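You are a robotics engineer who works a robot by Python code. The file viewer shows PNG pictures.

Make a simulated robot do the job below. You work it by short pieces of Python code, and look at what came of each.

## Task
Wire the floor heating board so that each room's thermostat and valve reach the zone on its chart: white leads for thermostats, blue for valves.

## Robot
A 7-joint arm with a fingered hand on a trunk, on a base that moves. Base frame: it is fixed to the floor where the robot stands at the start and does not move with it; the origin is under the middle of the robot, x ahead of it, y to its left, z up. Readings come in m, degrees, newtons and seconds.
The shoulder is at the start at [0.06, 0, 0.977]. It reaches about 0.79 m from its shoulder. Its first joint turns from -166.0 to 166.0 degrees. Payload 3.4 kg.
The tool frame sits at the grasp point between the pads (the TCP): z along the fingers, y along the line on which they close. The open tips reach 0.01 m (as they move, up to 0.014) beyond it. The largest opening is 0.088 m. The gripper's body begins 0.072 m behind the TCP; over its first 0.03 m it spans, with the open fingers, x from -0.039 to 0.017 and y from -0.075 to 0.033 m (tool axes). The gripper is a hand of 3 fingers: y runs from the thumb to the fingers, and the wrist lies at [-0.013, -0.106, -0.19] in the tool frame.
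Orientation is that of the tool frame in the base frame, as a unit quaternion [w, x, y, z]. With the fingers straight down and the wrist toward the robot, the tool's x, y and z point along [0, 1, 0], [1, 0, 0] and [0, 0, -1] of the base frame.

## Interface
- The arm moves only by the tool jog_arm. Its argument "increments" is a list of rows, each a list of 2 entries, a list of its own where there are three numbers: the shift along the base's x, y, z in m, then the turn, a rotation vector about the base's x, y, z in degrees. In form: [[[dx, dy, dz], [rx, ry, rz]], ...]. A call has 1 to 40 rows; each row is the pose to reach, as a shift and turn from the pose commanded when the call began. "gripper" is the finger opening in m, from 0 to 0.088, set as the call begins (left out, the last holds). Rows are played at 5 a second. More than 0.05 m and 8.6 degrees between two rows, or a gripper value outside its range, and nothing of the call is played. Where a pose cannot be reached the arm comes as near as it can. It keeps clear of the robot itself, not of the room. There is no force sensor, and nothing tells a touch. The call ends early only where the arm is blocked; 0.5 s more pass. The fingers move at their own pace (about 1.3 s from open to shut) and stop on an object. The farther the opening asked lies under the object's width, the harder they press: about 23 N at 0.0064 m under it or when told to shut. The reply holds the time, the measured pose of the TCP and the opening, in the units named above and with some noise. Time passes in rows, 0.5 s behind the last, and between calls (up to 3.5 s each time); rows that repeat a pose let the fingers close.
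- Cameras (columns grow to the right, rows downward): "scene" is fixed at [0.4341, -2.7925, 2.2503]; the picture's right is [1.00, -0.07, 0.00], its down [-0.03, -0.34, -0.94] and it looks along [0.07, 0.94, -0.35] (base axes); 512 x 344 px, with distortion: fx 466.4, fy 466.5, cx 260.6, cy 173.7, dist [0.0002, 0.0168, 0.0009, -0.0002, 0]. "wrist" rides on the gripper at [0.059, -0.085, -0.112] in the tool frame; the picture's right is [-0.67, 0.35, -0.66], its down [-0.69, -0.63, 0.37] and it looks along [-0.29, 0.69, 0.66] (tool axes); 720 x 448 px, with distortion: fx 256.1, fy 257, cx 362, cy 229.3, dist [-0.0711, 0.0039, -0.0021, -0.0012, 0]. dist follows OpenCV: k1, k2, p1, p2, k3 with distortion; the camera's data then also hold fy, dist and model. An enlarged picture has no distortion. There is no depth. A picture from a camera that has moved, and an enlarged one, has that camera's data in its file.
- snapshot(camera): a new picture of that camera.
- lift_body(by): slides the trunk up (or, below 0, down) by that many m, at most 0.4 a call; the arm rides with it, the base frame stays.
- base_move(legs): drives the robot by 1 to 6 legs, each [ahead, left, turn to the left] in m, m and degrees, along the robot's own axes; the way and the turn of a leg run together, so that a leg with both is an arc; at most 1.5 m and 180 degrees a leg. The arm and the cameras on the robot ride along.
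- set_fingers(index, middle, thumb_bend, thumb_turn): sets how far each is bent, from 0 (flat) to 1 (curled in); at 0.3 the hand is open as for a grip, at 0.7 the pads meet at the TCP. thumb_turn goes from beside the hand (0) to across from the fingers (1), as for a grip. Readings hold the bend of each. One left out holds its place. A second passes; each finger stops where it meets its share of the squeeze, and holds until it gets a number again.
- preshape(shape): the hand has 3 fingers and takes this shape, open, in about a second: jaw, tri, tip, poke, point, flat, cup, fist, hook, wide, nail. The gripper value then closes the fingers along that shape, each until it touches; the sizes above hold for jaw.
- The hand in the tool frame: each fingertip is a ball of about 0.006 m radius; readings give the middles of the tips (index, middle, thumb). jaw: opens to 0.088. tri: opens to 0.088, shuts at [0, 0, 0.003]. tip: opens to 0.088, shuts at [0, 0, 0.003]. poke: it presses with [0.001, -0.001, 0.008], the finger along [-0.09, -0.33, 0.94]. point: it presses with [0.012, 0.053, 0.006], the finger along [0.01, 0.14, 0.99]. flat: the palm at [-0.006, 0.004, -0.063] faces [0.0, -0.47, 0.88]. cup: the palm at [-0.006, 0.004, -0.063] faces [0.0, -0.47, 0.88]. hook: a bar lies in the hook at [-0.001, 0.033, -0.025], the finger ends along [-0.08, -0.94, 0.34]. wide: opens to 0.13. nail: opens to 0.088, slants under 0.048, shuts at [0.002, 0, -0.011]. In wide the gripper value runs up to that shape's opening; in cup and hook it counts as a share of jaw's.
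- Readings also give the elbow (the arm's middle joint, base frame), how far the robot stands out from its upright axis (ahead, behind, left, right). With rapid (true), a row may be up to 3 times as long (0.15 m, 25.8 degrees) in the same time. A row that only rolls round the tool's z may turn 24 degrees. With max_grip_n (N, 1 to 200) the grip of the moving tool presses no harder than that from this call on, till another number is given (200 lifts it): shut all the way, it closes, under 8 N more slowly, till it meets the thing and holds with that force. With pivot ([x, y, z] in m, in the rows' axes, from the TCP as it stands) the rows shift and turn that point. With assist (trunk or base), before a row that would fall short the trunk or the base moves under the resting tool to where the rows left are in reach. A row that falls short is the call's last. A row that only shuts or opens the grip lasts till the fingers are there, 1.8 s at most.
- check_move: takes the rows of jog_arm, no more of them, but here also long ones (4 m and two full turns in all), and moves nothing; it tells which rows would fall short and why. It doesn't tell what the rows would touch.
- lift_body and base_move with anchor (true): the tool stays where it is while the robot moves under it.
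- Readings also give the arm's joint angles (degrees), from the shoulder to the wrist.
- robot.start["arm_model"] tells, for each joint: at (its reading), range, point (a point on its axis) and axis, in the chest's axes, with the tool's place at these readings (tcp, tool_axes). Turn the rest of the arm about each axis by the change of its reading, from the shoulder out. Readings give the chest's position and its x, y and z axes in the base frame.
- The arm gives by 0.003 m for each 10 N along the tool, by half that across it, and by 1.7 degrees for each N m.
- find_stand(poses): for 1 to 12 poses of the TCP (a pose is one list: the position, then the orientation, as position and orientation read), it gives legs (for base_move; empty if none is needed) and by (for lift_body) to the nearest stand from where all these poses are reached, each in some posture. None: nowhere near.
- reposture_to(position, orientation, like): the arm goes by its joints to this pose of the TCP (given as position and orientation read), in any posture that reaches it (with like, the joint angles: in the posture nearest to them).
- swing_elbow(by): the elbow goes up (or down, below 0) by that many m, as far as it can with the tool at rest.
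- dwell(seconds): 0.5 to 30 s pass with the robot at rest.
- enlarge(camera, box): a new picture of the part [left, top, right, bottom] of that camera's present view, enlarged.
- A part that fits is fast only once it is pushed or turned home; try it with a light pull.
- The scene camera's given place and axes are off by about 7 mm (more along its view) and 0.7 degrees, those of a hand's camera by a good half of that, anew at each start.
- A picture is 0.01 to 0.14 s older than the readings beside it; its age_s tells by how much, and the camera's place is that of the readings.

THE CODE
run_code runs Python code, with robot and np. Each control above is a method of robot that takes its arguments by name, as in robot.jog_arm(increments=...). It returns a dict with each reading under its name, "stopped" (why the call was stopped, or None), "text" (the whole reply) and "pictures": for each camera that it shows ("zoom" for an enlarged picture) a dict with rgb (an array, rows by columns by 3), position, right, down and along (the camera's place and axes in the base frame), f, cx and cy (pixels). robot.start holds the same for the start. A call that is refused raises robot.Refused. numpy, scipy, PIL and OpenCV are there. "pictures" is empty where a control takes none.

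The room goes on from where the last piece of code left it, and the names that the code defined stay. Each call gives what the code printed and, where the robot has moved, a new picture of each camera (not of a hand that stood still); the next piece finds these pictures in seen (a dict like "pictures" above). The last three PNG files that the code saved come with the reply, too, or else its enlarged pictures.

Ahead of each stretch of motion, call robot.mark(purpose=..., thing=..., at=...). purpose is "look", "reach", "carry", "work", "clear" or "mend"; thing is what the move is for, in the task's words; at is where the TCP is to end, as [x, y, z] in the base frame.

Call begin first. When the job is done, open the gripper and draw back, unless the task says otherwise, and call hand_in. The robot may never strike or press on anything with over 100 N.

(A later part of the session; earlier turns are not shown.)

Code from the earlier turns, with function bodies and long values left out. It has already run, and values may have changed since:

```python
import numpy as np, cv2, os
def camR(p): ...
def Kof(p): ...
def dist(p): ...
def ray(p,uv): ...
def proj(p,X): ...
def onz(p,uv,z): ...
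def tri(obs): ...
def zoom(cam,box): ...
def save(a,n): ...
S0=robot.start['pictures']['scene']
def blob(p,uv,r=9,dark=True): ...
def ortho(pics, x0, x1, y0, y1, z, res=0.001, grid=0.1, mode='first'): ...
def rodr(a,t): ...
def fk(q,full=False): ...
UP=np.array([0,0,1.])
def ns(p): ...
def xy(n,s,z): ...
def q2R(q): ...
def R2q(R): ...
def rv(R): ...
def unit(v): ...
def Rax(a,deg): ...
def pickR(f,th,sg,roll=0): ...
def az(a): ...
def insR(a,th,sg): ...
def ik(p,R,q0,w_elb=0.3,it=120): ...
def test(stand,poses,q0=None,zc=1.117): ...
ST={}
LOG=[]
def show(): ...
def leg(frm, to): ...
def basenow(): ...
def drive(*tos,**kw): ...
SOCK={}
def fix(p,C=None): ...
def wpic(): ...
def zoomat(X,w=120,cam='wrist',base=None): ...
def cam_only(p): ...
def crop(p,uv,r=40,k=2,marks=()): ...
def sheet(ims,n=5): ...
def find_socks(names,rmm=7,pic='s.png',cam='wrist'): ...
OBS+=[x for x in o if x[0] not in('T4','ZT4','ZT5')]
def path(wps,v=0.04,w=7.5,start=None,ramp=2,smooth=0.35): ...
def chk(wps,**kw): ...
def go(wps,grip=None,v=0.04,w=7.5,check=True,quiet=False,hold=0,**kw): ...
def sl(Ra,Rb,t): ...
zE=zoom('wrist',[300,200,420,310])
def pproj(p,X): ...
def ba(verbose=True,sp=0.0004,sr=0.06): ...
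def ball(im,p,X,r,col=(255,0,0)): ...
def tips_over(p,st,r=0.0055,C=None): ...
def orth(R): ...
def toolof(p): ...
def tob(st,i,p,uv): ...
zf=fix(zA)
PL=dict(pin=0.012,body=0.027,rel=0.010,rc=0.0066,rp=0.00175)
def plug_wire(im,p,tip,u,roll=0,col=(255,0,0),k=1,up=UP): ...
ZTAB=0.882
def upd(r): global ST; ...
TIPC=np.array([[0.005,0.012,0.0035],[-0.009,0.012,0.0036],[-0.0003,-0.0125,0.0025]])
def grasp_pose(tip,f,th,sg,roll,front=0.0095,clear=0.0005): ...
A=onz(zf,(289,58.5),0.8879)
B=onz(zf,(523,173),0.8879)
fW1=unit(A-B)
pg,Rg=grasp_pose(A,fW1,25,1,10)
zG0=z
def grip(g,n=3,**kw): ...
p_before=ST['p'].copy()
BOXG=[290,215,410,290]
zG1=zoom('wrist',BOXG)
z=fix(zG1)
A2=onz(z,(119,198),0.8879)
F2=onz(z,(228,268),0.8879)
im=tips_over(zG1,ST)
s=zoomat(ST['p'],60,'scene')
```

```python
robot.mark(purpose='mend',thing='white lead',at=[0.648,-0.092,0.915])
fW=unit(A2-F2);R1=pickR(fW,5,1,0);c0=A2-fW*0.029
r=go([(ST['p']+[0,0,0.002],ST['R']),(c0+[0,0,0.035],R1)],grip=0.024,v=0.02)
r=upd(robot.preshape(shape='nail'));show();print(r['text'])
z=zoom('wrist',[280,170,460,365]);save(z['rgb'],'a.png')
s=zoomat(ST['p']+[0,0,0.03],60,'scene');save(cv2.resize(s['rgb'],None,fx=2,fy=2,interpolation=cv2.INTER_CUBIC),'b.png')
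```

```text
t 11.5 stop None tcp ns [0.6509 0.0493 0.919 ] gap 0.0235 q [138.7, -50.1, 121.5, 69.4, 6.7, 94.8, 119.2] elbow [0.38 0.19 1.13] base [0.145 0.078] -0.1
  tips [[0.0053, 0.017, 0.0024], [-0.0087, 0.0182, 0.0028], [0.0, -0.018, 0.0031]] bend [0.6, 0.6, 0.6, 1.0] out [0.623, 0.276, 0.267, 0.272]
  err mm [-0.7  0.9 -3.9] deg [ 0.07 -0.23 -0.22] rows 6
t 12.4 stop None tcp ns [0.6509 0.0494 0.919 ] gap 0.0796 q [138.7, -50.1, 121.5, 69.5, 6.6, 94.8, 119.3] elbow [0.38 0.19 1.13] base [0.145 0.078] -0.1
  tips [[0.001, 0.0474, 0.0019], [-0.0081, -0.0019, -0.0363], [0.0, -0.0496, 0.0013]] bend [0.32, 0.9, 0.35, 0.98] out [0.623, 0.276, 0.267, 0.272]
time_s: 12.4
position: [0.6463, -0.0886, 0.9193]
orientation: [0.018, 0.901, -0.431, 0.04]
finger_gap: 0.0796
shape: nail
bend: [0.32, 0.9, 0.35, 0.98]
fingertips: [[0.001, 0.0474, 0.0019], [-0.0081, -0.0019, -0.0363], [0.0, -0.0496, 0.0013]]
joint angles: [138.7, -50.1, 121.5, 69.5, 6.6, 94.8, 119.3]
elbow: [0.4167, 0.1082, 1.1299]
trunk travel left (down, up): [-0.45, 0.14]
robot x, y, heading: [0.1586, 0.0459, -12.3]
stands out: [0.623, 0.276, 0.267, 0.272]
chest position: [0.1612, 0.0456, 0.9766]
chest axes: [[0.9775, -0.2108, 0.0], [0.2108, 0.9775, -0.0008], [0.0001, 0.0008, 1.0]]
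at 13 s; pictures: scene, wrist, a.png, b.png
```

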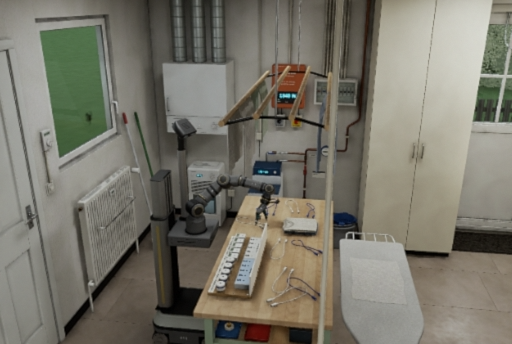

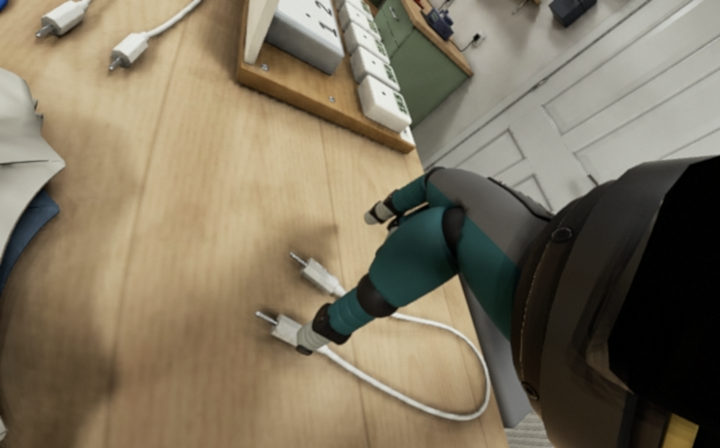

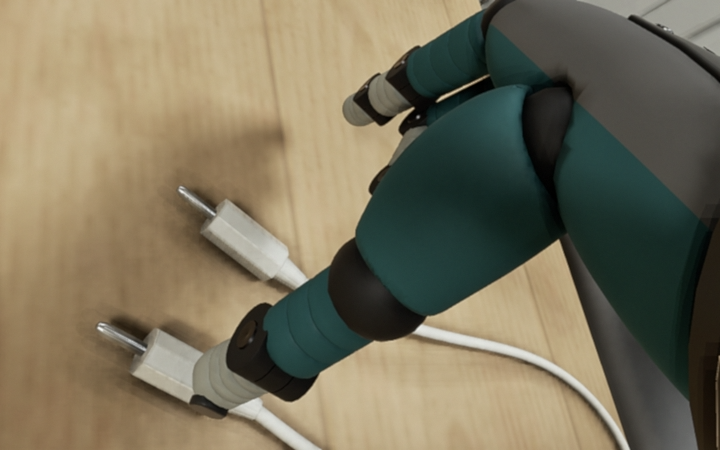

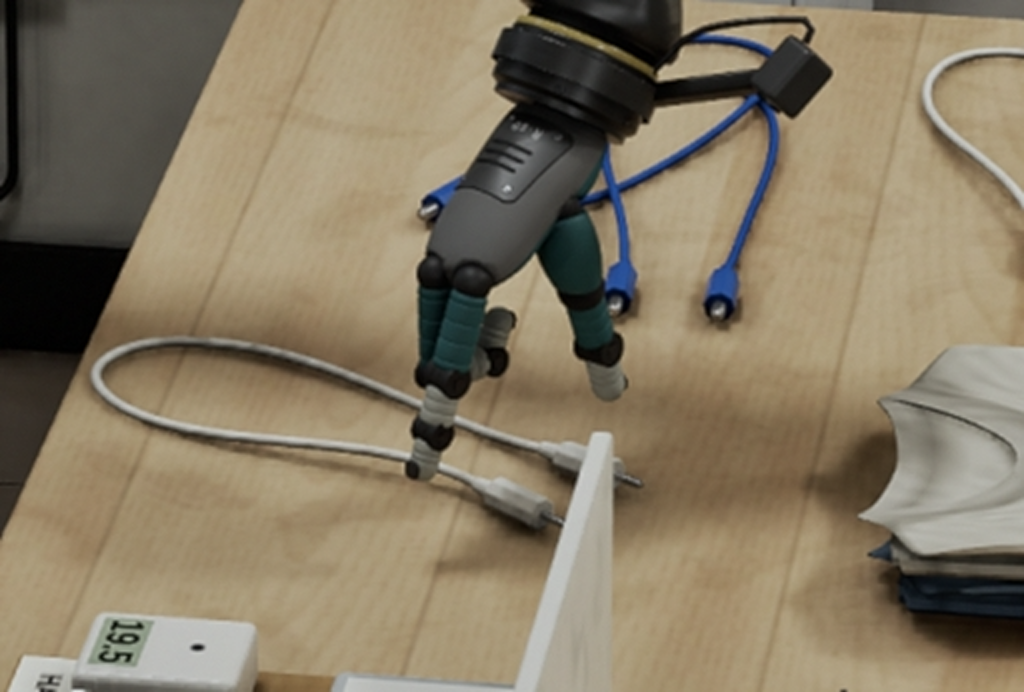

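```python
zf=fix(z);A=onz(zf,(180,187),0.8879);B=onz(zf,(281,267),0.8879);print(A,np.linalg.norm(A-B));fW=unit(A-B);print(fW)
c0=A-fW*0.0285
R1=pickR(fW,15,1,0)
r=go([(c0+[0,0,0.018],R1)],grip=0.024,v=0.01,w=4,hold=2)
z=zoom('wrist',[290,200,430,330]);save(tips_over(z,ST),'a.png');zN=z
s=zoomat(ST['p']+[0,0,0.02],50,'scene');save(cv2.resize(s['rgb'],None,fx=2,fy=2,interpolation=cv2.INTER_CUBIC),'b.png')
```

```text
[ 0.666  -0.1119  0.8879] 0.04029743368100352
[ 0.6344 -0.773   0.    ]
t 14.5 stop None tcp ns [0.6525 0.0477 0.9067] gap 0.0247 q [130.2, -49.7, 117.4, 79.2, 4.6, 84.2, 126.4] elbow [0.37 0.22 1.13] base [0.145 0.078] -0.1
  tips [[0.002, 0.0177, -0.0109], [-0.0066, -0.0027, -0.039], [0.0009, -0.0183, -0.0123]] bend [0.71, 0.93, 0.5, 1.0] out [0.607, 0.276, 0.267, 0.272]
  err mm [ 0.3 -1.4  0.8] deg [ 0.29  0.2  -0.05] rows 7
at 15 s; pictures: scene, wrist, a.png, b.png
```

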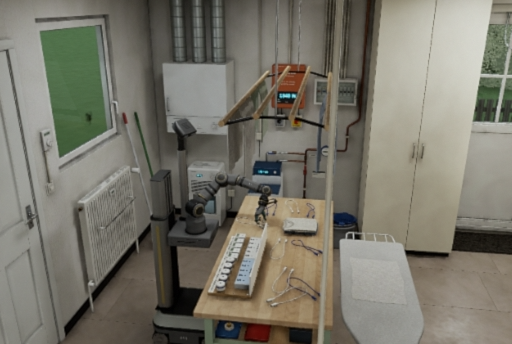

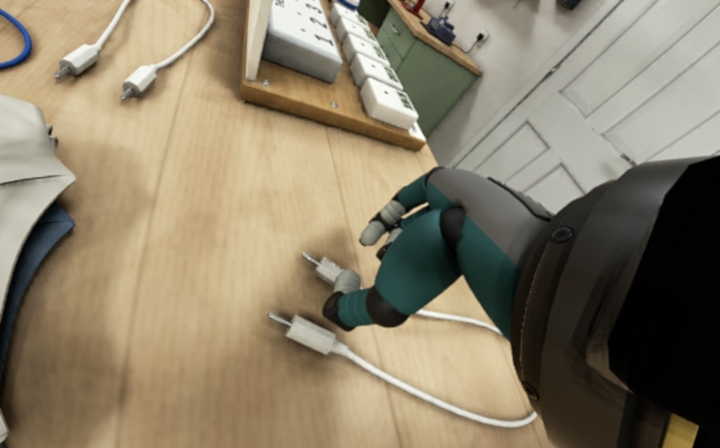

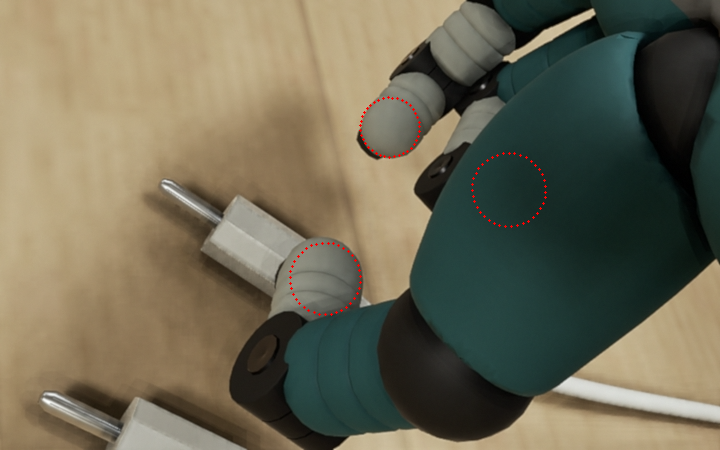

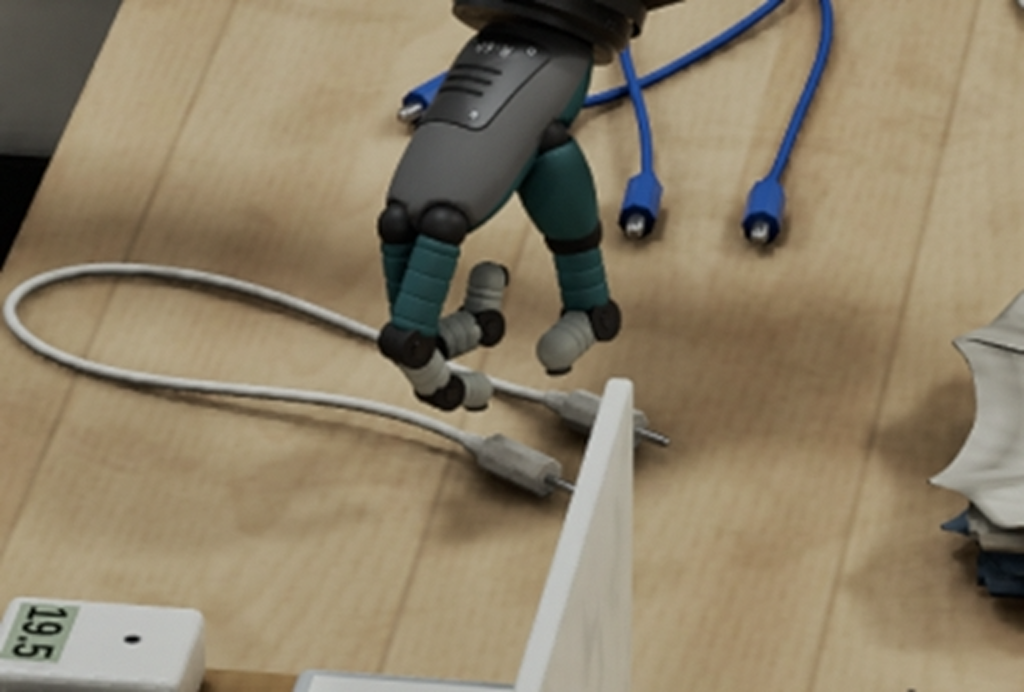

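```python
sf=fix(s);zf=fix(zN)
def T_(X): return (ST['R'].T@(X-ST['p'])*1000).round(1)
for nm,a,b_ in [('thumb tip',(557,350),(326,275)),('thumb IP disc',(607,321),(262,353)),('index tip',(477,388),(390,127)),('index DIP disc',(453,393),(411,57)),('middle DIP disc',(490,328),(437,174)),('thumb nail',(558,371),(326,275))]:
    X,e=tri([(sf,(a[0]/2,a[1]/2)),(zf,b_)]);print(nm,T_(X),np.round(e,4),X[2])
im=cv2.resize(s['rgb'],None,fx=4,fy=4,interpolation=cv2.INTER_CUBIC)
for t in ST['fingertips']:
    u=proj(sf,ST['p']+ST['R']@np.array(t))[0]*4+1.5;cv2.circle(im,(int(u[0]),int(u[1])),3,(255,0,0),-1)
save(im[400:1050,650:1450],'a.png')
```

```text
thumb tip [  1.9 -19.  -14. ] [0.0001 0.0001] 0.9207366459366799
thumb IP disc [  6.9 -37.9 -17.8] [0.0004 0.0004] 0.9257293307273834
index tip [  2.5  16.4 -12.5] [0.0003 0.0003] 0.9194612277133023
index DIP disc [  7.   30.4 -15.9] [0.0001 0.0001] 0.9238531281954108
middle DIP disc [ -2.4   2.2 -26.9] [0.0009 0.0009] 0.9321574738687317
thumb nail [  0.9 -16.9  -8.6] [0.002 0.002] 0.9153481315226344
at 15 s; pictures: a.png
```

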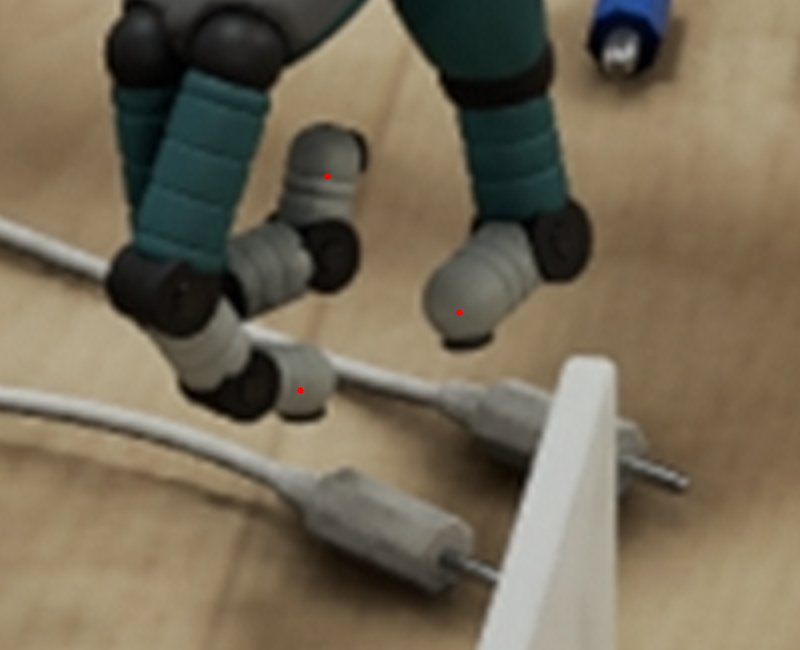

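```python
PN=np.array([0.0017,0,-0.0117])   # pinch point of the nail shape, tool frame
A=np.array([0.6968,-0.079,0.8879]);fW=unit([0.721,-0.693,0])
print(onz(zf,(42,398),0.8879))
Rg=pickR(fW,17,1,0);c=A-fW*0.028;c[2]=0.8890
pg=c-Rg@PN
robot.mark(purpose='reach',thing='white lead',at=pg.tolist())
r=go([(pg+[0,0,0.014],Rg),(pg,Rg)],grip=0.021,v=0.012)
z=zoom('wrist',[290,200,430,330]);save(tips_over(z,ST),'a.png');zN=z
print(ST['p']+np.array(ST['fingertips'])@ST['R'].T)
```

```text
[ 0.6976 -0.0802  0.8879]
t 16.6 stop None tcp ns [0.6753 0.0833 0.8761] gap 0.0205 q [128.3, -53.8, 120.9, 77.2, 4.7, 79.1, 128.8] elbow [0.37 0.23 1.12] base [0.145 0.078] -0.1
  tips [[0.0029, 0.0163, -0.0106], [-0.0066, -0.0027, -0.039], [0.0005, -0.0175, -0.0114]] bend [0.71, 0.93, 0.5, 1.0] out [0.617, 0.276, 0.267, 0.272]
  err mm [-0.2 -0.5 -1.2] deg [-0.41 -0.07  0.03] rows 8
[[ 0.6661 -0.0728  0.8872]
 [ 0.6667 -0.0468  0.9114]
 [ 0.6877 -0.0466  0.8871]]
at 17 s; pictures: scene, wrist, a.png
```

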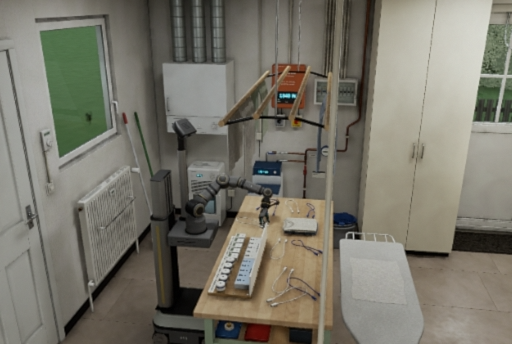

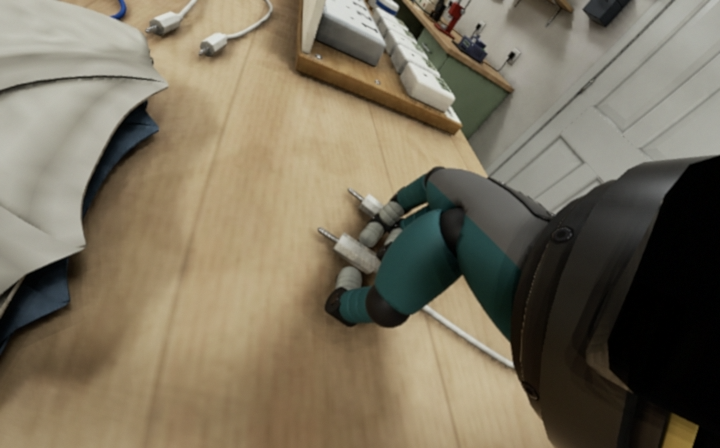

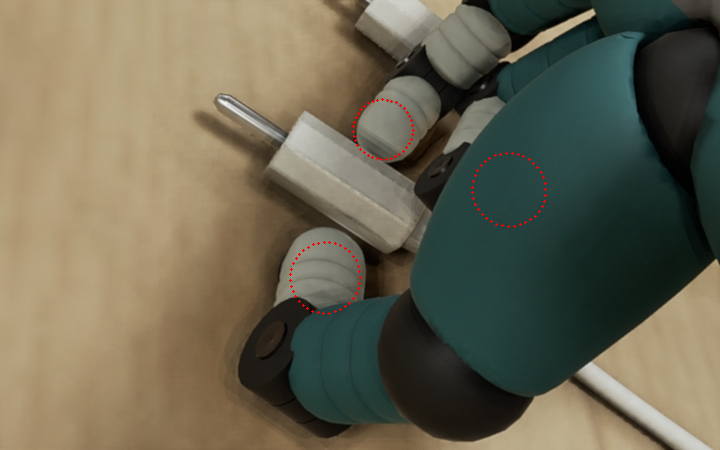

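```python
zN0=zN;p_before=ST['p'].copy()
r=grip(0.0,1,max_grip_n=8)
print((ST['p']-p_before)*1000)
BOXG=[295,210,415,285]
zG1=zoom('wrist',BOXG);save(tips_over(zG1,ST),'a.png')
print(ST['p']+np.array(ST['fingertips'])@ST['R'].T)
```

```text
t 18.3 stop None tcp ns [0.6753 0.0832 0.8761] gap 0.0081 q [128.3, -53.9, 120.9, 77.2, 4.7, 79.1, 128.8] elbow [0.37 0.23 1.12] base [0.145 0.078] -0.1
  tips [[0.003, 0.0077, -0.0097], [-0.0076, -0.0036, -0.0456], [0.0016, -0.0121, -0.0113]] bend [0.74, 0.98, 0.5, 1.0] out [0.617, 0.276, 0.267, 0.272]
[ 0.0393 -0.0617 -0.0771]
[[ 0.6723 -0.0669  0.8863]
 [ 0.6653 -0.0442  0.9173]
 [ 0.6848 -0.0513  0.8873]]
at 18 s; pictures: scene, wrist, a.png
```

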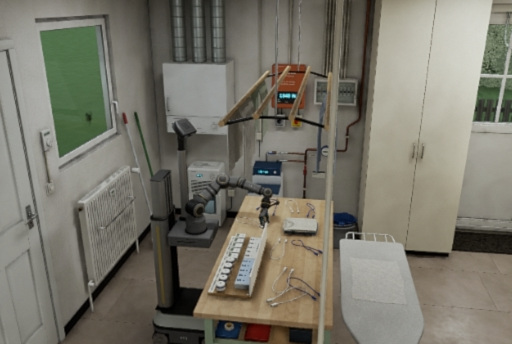

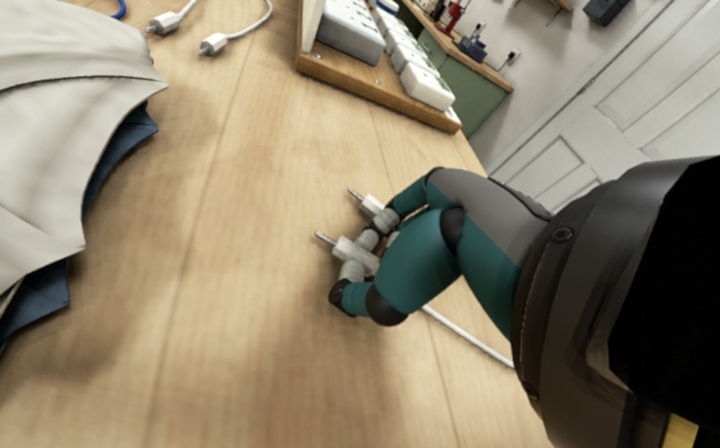

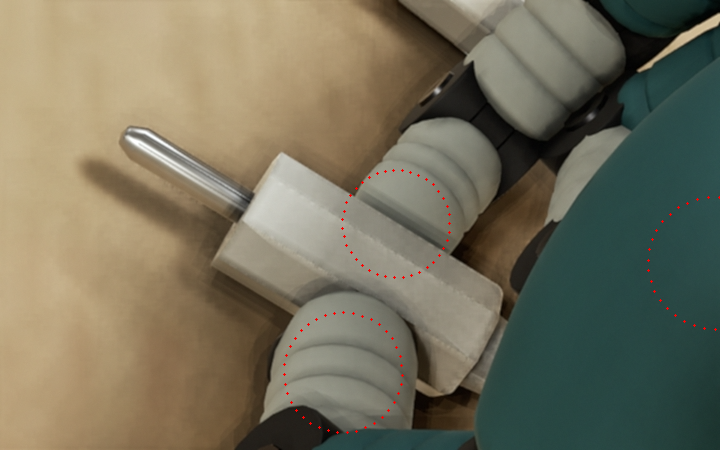

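```python
z=fix(zG1);A2=onz(z,(122,134),0.8879);F2=onz(z,(246,211),0.8879);B2=onz(z,(470,343),0.8879);print(np.linalg.norm(A2-F2),np.linalg.norm(A2-B2))
TIPT=ST['R'].T@(A2-ST['p']);UT=ST['R'].T@unit(A2-B2);print(TIPT,UT)
robot.mark(purpose='carry',thing='white lead',at=xy(0.563,-0.331,0.945).tolist())
r=go([(ST['p']+[0,0,0.024],ST['R']),(ST['p']+[0,0,0.07],ST['R'])],v=0.012)
zG2=zoom('wrist',BOXG);save(np.vstack([zG1['rgb'],zG2['rgb']]),'a.png')
s=zoomat(ST['p']+[-0.03,0,-0.02],70,'scene');save(cv2.resize(s['rgb'],None,fx=2,fy=2,interpolation=cv2.INTER_CUBIC),'b.png')
```

```text
0.013910913800863388 0.0394347633036908
[ 0.0299 -0.0031 -0.0031] [ 0.9539 -0.0412  0.2972]
t 20.6 stop None tcp ns [0.6763 0.083  0.9483] gap 0.0081 q [128.4, -49.9, 116.4, 70.5, 3.2, 87.9, 123.9] elbow [0.36 0.22 1.13] base [0.145 0.078] -0.1
  tips [[0.003, 0.0077, -0.0097], [-0.0067, -0.0014, -0.0491], [0.0016, -0.0121, -0.0113]] bend [0.74, 1.0, 0.5, 1.0] out [0.617, 0.276, 0.267, 0.272]
  err mm [ 0.9 -0.2  2.2] deg [ 0.12 -0.   -0.05] rows 8
at 21 s; pictures: scene, wrist, a.png, b.png
```

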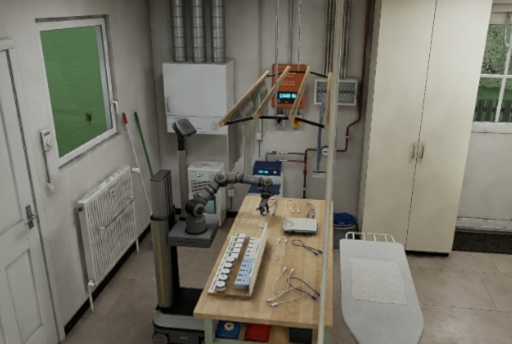

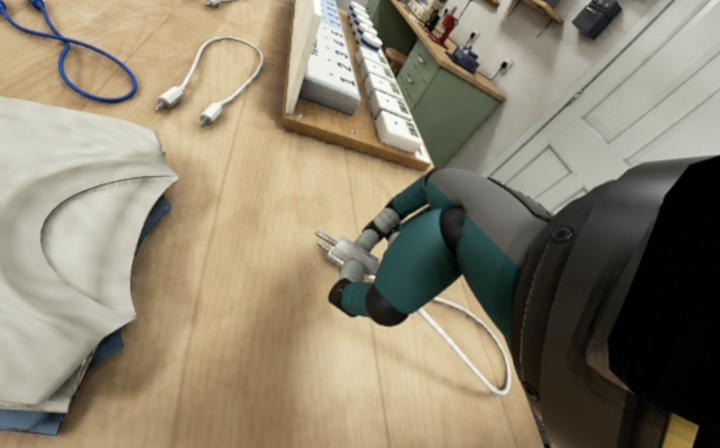

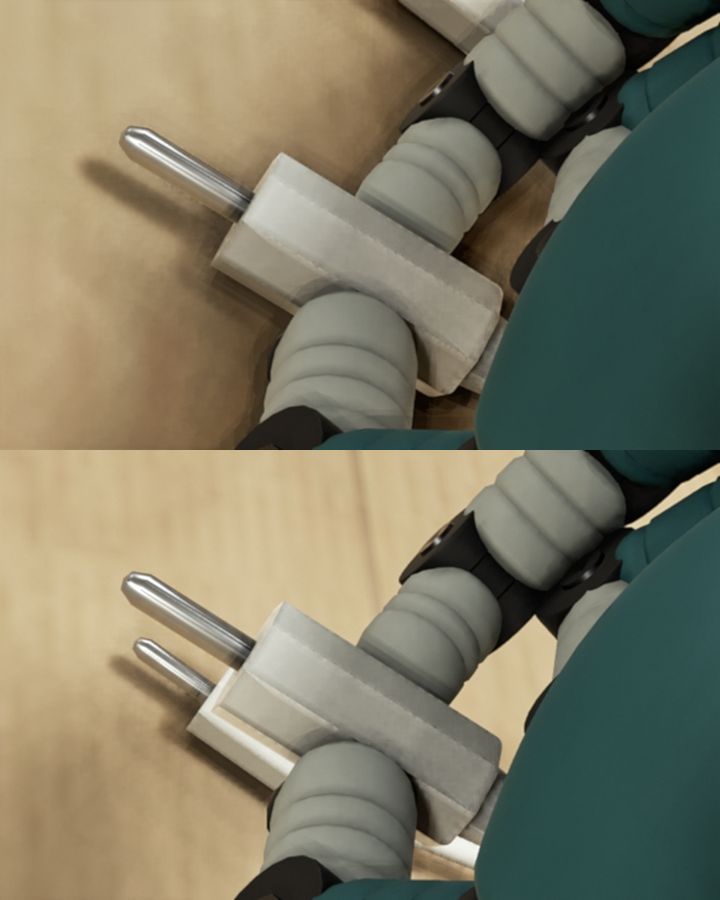

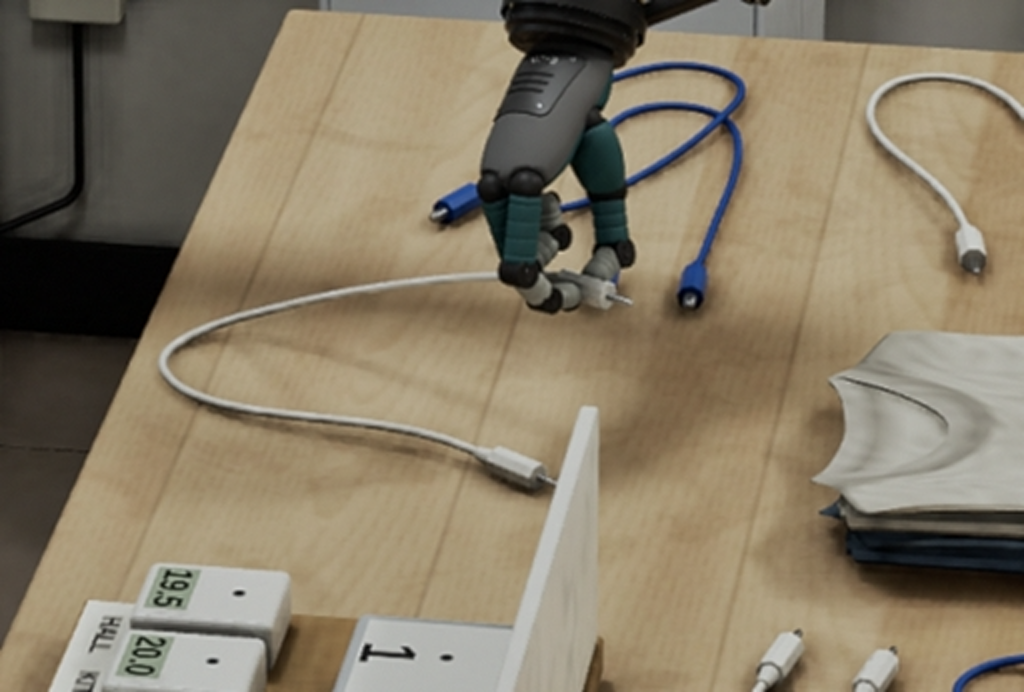

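```python
def align(R,u_tool,d=-UP):
    a=R@unit(u_tool);ax=np.cross(a,d);return R if np.linalg.norm(ax)<1e-9 else Rax(ax,np.degrees(np.arctan2(np.linalg.norm(ax),a@d)))@R
def insU(a,u):
    sg=1 if u[0]>0 else -1;return align(insR(a,np.degrees(np.arctan2(u[2],abs(u[0]))),sg),u)
Ri=insU(55,UT);print(np.degrees(np.linalg.norm(rv(Ri@ST['R'].T))))
for t in(0.25,0.5,0.75): print(t,ns(sl(ST['R'],Ri,t)@UT),ns(sl(ST['R'],Ri,t)@[-0.013,-0.106,-0.19]))
wp=[(xy(0.64,0.05,1.06),sl(ST['R'],Ri,0.3)),(xy(0.57,-0.04,1.17),sl(ST['R'],Ri,0.7)),(xy(0.50,-0.16,1.19),Ri)]
c=chk(wp+[(xy(0.49,-0.31,1.05),Ri),(SOCK['T4']+[0,0,0.02],Ri)])
```

```text
161.81093434739805
0.25 [ 0.9734 -0.0587 -0.2214] [-0.0275  0.1777  0.1232]
0.5 [ 0.7866  0.24   -0.5689] [-0.0866  0.1865  0.0724]
0.75 [ 0.4007  0.2633 -0.8776] [-0.1513  0.149   0.0491]
33 would fall short: row 20, 21, 22, 23, 24 (row 20: joint 3 at its end (1 is at the shoulder); short by 0.006 m and 2.0 degrees; another posture of the arm reaches the last pose; with assist the robot looks for a place from which the rows are in reach)
fingertips at the last pose, as now bent (base frame): [[0.483, -0.428, 0.944], [0.459, -0.4, 0.965], [0.464, -0.434, 0.945]]
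at 21 s; pictures: scene, wrist
```

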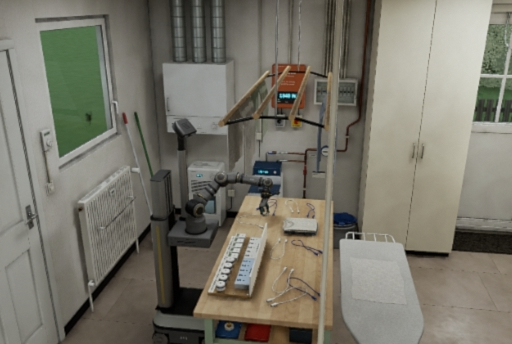

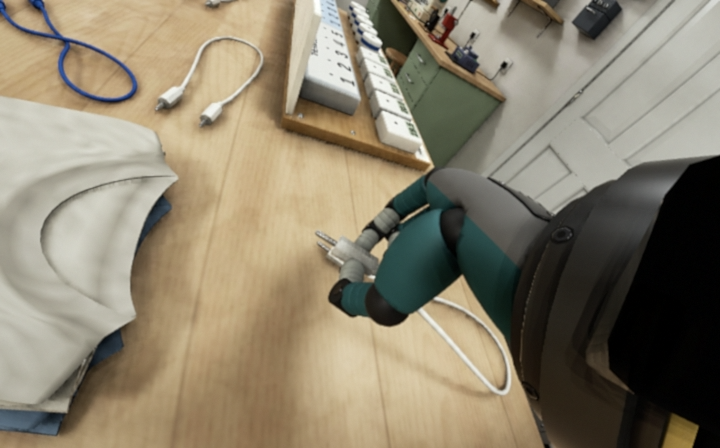

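```python
wp=[(xy(0.67,0.07,1.06),sl(ST['R'],Ri,0.35)),(xy(0.66,0.03,1.19),Ri)]
d=xy(0.0,0,0)
c=chk(wp+[(xy(0.66,0.03,1.05),Ri),(xy(0.735,0.0,0.945),Ri)])
if c['text'].startswith('every'):
    r=go(wp,max_grip_n=12,grip=0.0)
    zG3=zoom('wrist',BOXG);save(np.vstack([zG2['rgb'],zG3['rgb']]),'a.png')
    s=zoomat(ST['p']+[-0.03,0,-0.1],130,'scene');save(cv2.resize(s['rgb'],None,fx=2,fy=2,interpolation=cv2.INTER_CUBIC),'b.png')
```

```text
31 every row is in reach
fingertips at the last pose, as now bent (base frame): [[0.721, -0.14, 0.944], [0.698, -0.112, 0.965], [0.702, -0.146, 0.945]]
t 25.9 stop None tcp ns [0.6578 0.0321 1.1891] gap 0.007 q [21.5, -20.3, 22.8, 111.1, -50.3, 18.8, -17.6] elbow [0.16 0.11 1.23] base [0.145 0.078] -0.1
  tips [[0.0043, 0.0082, -0.0104], [-0.0067, -0.0014, -0.0491], [0.0039, -0.0116, -0.0124]] bend [0.75, 1.0, 0.5, 1.0] out [0.532, 0.276, 0.267, 0.272]
  err mm [-2.2  2.1 -0.9] deg [-0.28 -0.02 -0.05] rows 24
at 26 s; pictures: scene, wrist, a.png, b.png
```

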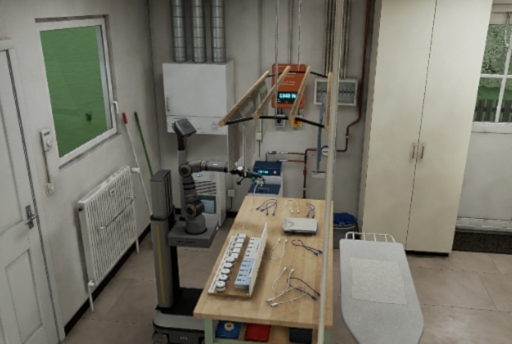

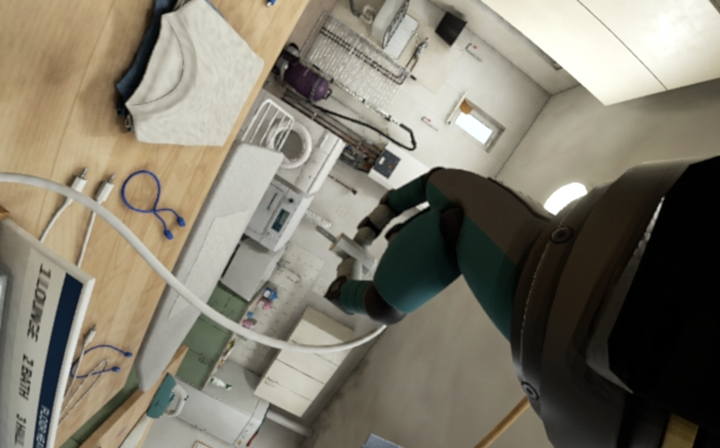

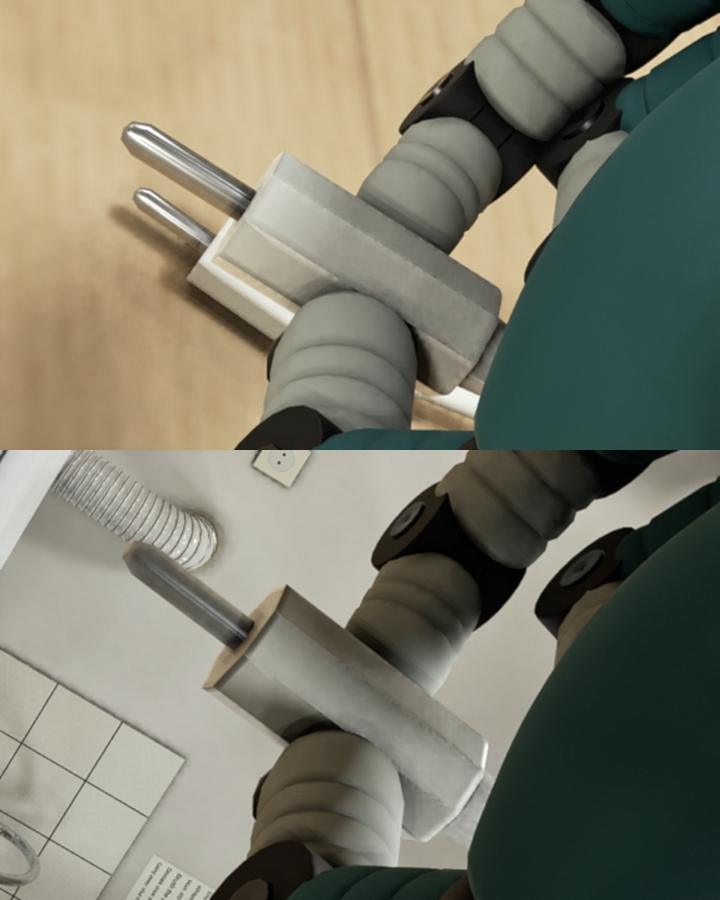

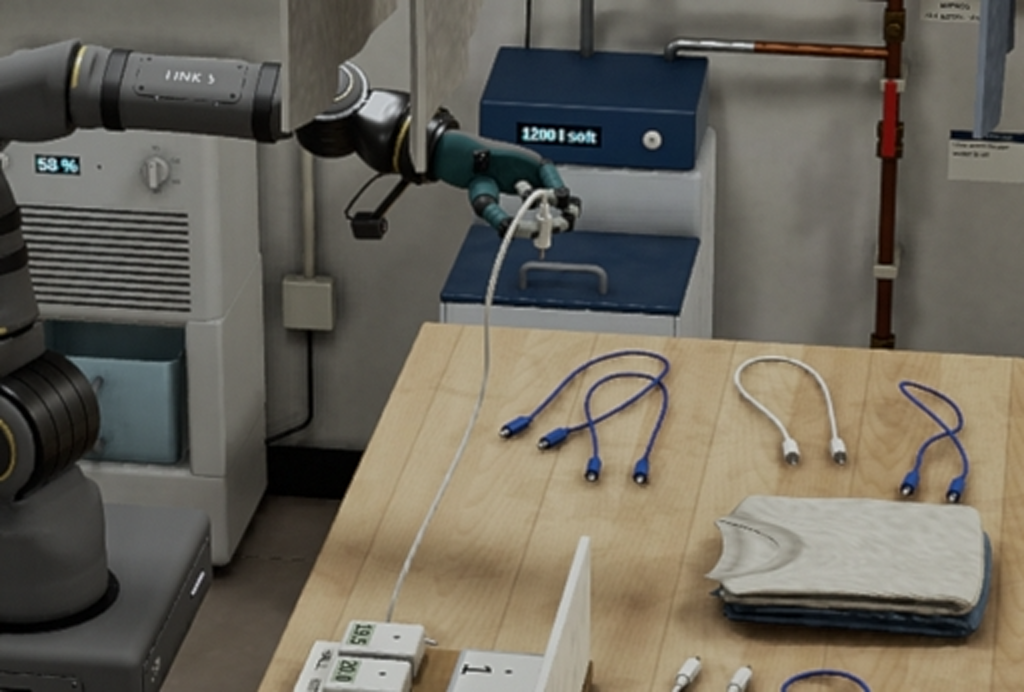

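```python
r=drive((-0.04,0.03,0),(-0.04,-0.27,0))
zG4=zoom('wrist',BOXG);save(np.vstack([zG3['rgb'],zG4['rgb']]),'a.png')
s=zoomat(ST['p']+[-0.03,0,-0.15],150,'scene');save(cv2.resize(s['rgb'],None,fx=2,fy=2,interpolation=cv2.INTER_CUBIC),'b.png')
s2=zoomat(ST['p'],50,'scene');save(cv2.resize(s2['rgb'],None,fx=2,fy=2,interpolation=cv2.INTER_CUBIC),'c.png')
```

```text
t 29.9 stop None tcp ns [ 0.4704 -0.3116  1.1903] gap 0.0071 q [21.5, -20.3, 22.9, 111.1, -50.3, 18.9, -17.6] elbow [-0.03 -0.23  1.23] base [-0.042 -0.267] 0.2
  tips [[0.0038, 0.0081, -0.0107], [-0.0067, -0.0014, -0.0491], [0.0054, -0.0122, -0.0119]] bend [0.75, 1.0, 0.5, 1.0] out [0.532, 0.279, 0.26, 0.276]
at 31 s; pictures: scene, wrist, a.png, b.png, c.png
```

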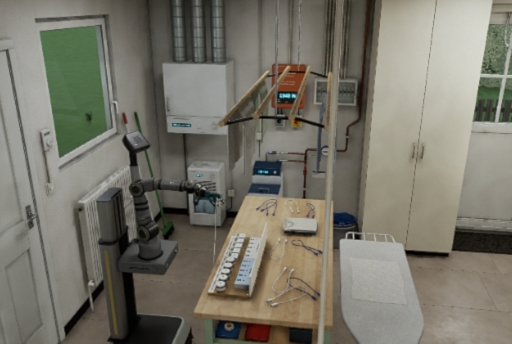

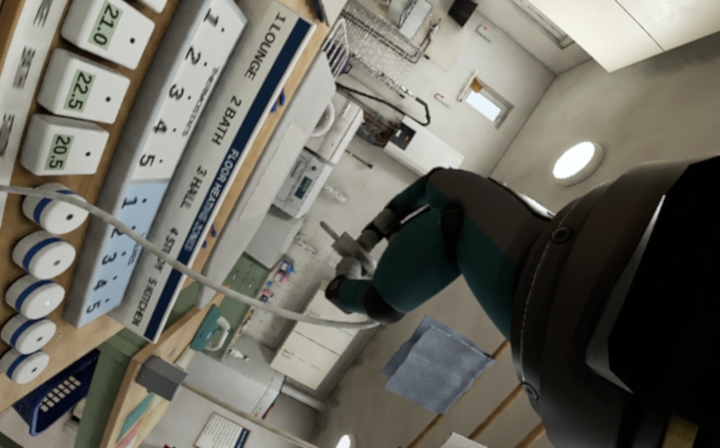

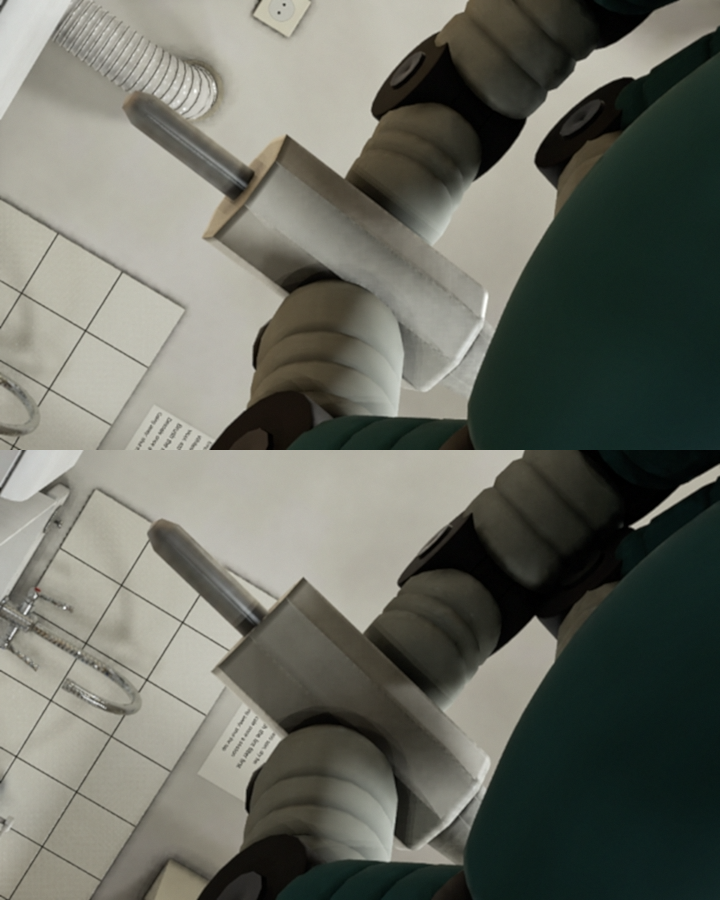

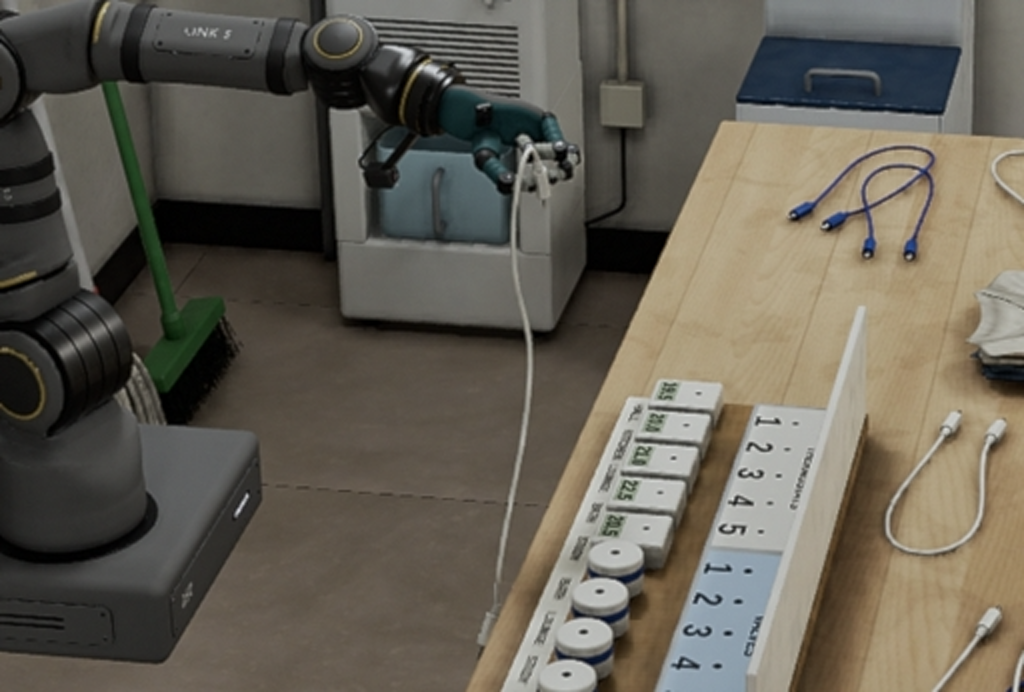

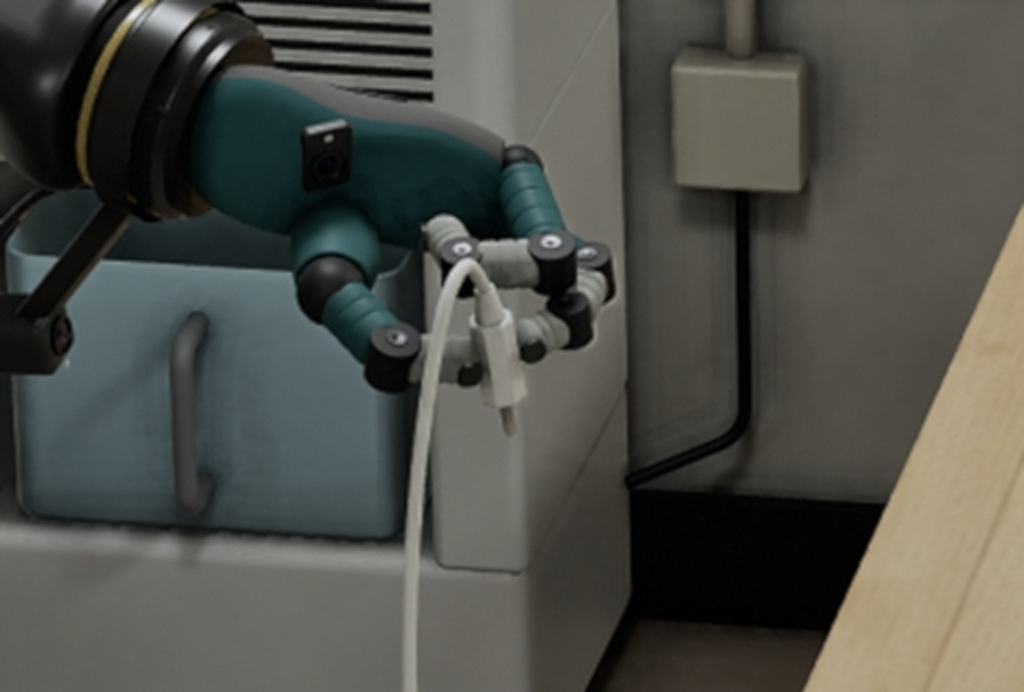

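```python
o=find_socks(list(SOCK),rmm=5)
s2f=fix(s2);zf=fix(zG4)
tipX,e=tri([(zf,(152,74)),(s2f,(511/2,436/2))]);print(ns(tipX),e,T_(tipX))
fX,e=tri([(zf,(260,174)),(s2f,(505/2,402/2))]);print(ns(fX),e,T_(fX))
bX,e=tri([(zf,(450,354)),(s2f,(491/2,318/2))]);print(ns(bX),e,T_(bX))
print(ns(unit(tipX-bX)),np.linalg.norm(tipX-bX),ST['R'].T@unit(tipX-bX))
print(ns(tri([(fix(s),(487/2,630/2)),(fix(S0),(0,0))])[0]) if 0 else '')
```

```text
[ 0.4646 -0.2975  1.1615] [0.00038457670988667665, 0.0003845767098868653] [32.   2.2 -5.8]
[ 0.4641 -0.3007  1.1744] [0.00151404494436247, 0.001514044944362523] [18.9  0.5 -7.3]
[ 0.4616 -0.3051  1.2002] [0.0005781486167395957, 0.0005781486167393819] [ -6.6  -3.1 -12.8]
[ 0.0755  0.1917 -0.9786] 0.03963523406912214 [0.9749 0.1333 0.1781]
at 35 s; pictures: s.png
```

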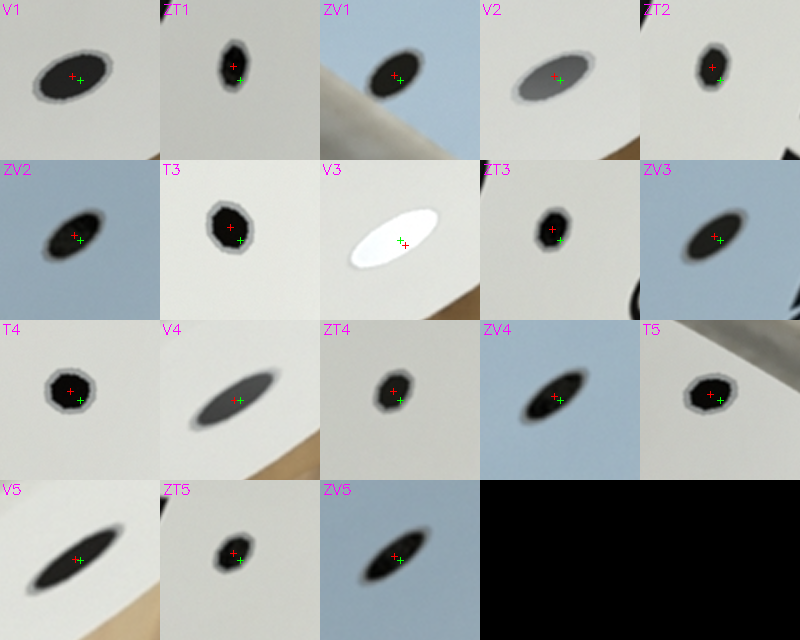

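```python
OBS+=[x for x in o if x[0] not in('V3',)]
ba(sp=0.0002,sr=0.02)
TIPT=np.array([0.032,0.0018,-0.0058]);UT=unit([0.975,0.11,0.19])
Ri=insU(55,UT)
def at_tip(X,R): return X-R@TIPT
h=SOCK['T4']+[0,0,0.02]
r=go([(at_tip(h+xy(-0.07,0.01,0.07),Ri),Ri),(at_tip(h,Ri),Ri)],v=0.03)
zG5=zoom('wrist',[280,195,400,270]);save(zG5['rgb'],'a.png')
s=zoomat(ST['p']+[-0.03,0,-0.05],120,'scene');save(cv2.resize(s['rgb'],None,fx=2,fy=2,interpolation=cv2.INTER_CUBIC),'b.png')
s2=zoomat(h,40,'scene');save(cv2.resize(s2['rgb'],None,fx=2,fy=2,interpolation=cv2.INTER_CUBIC),'c.png')
```

```text
wrist [-0.0007  0.1576 -0.1028] [ 2.6339  6.0418 -7.7717] +- [0.0352 0.0335 0.0462] [0.214  0.2305 0.375 ]
scene [-0.1028  0.2157 -0.2399] [-5.3065 -4.2176 10.6128] cost 22.52077971769364 267
view 1 [-0.02  0.01 -0.01] [ 0.05  0.15 -0.1 ]
view 2 [ 0.03 -0.02 -0.02] [-0.19 -0.23 -0.01]
view 3 [0.01 0.01 0.01] [ 0.03 -0.12 -0.01]
view 4 [-0.  0. -0.] [ 0.01  0.09 -0.01]
view 13 [-0.02 -0.01  0.01] [-0.12  0.06  0.11]
[('tip', 0, array([0.2 , 0.11])), ('tip', 0, array([-0.05,  0.3 ])), ('tip', 0, array([0.37, 0.9 ])), ('tip', 0, array([0.3 , 0.01])), ('tip', 0, array([ 0.67, -0.42])), ('tip', 0, array([-0.04, -0.42]))]
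T1 [ 0.5646 -0.1545  0.9243] [0.28 0.27 0.32]
T5 [ 0.5623 -0.39    0.9242] [0.31 0.43 0.33]
V1 [ 0.5498 -0.4539  0.9381] [0.34 0.57 0.38]
V5 [ 0.5477 -0.6898  0.9381] [0.45 1.06 0.39]
W1a_tip [0.6755 0.0342 0.8879] [0.26 0.29 0.43]
W1b_tip [0.6977 0.0695 0.8879] [0.29 0.3  0.54]
ZT1 [ 0.6588 -0.2082  0.9304] [0.26 0.29 0.32]
ZT5 [ 0.657  -0.3918  0.9304] [0.33 0.48 0.33]
ZV1 [ 0.6564 -0.4536  0.9304] [0.35 0.56 0.33]
ZV5 [ 0.6547 -0.6374  0.9304] [0.48 0.94 0.35]
t 39.8 stop None tcp ns [ 0.5716 -0.3397  0.973 ] gap 0.0065 q [111.8, -69.7, 89.8, 114.2, -31.3, -26.1, 9.6] elbow [ 0.14 -0.05  1.07] base [-0.042 -0.267] 0.2
  tips [[0.0039, 0.0084, -0.0102], [-0.0067, -0.0014, -0.0491], [0.0044, -0.0119, -0.0109]] bend [0.75, 1.0, 0.5, 1.0] out [0.634, 0.279, 0.29, 0.276]
  err mm [ 0.7  0.2 -1.5] deg [ 0.25  0.14 -0.08] rows 11
at 40 s; pictures: scene, wrist, a.png, b.png, c.png
```

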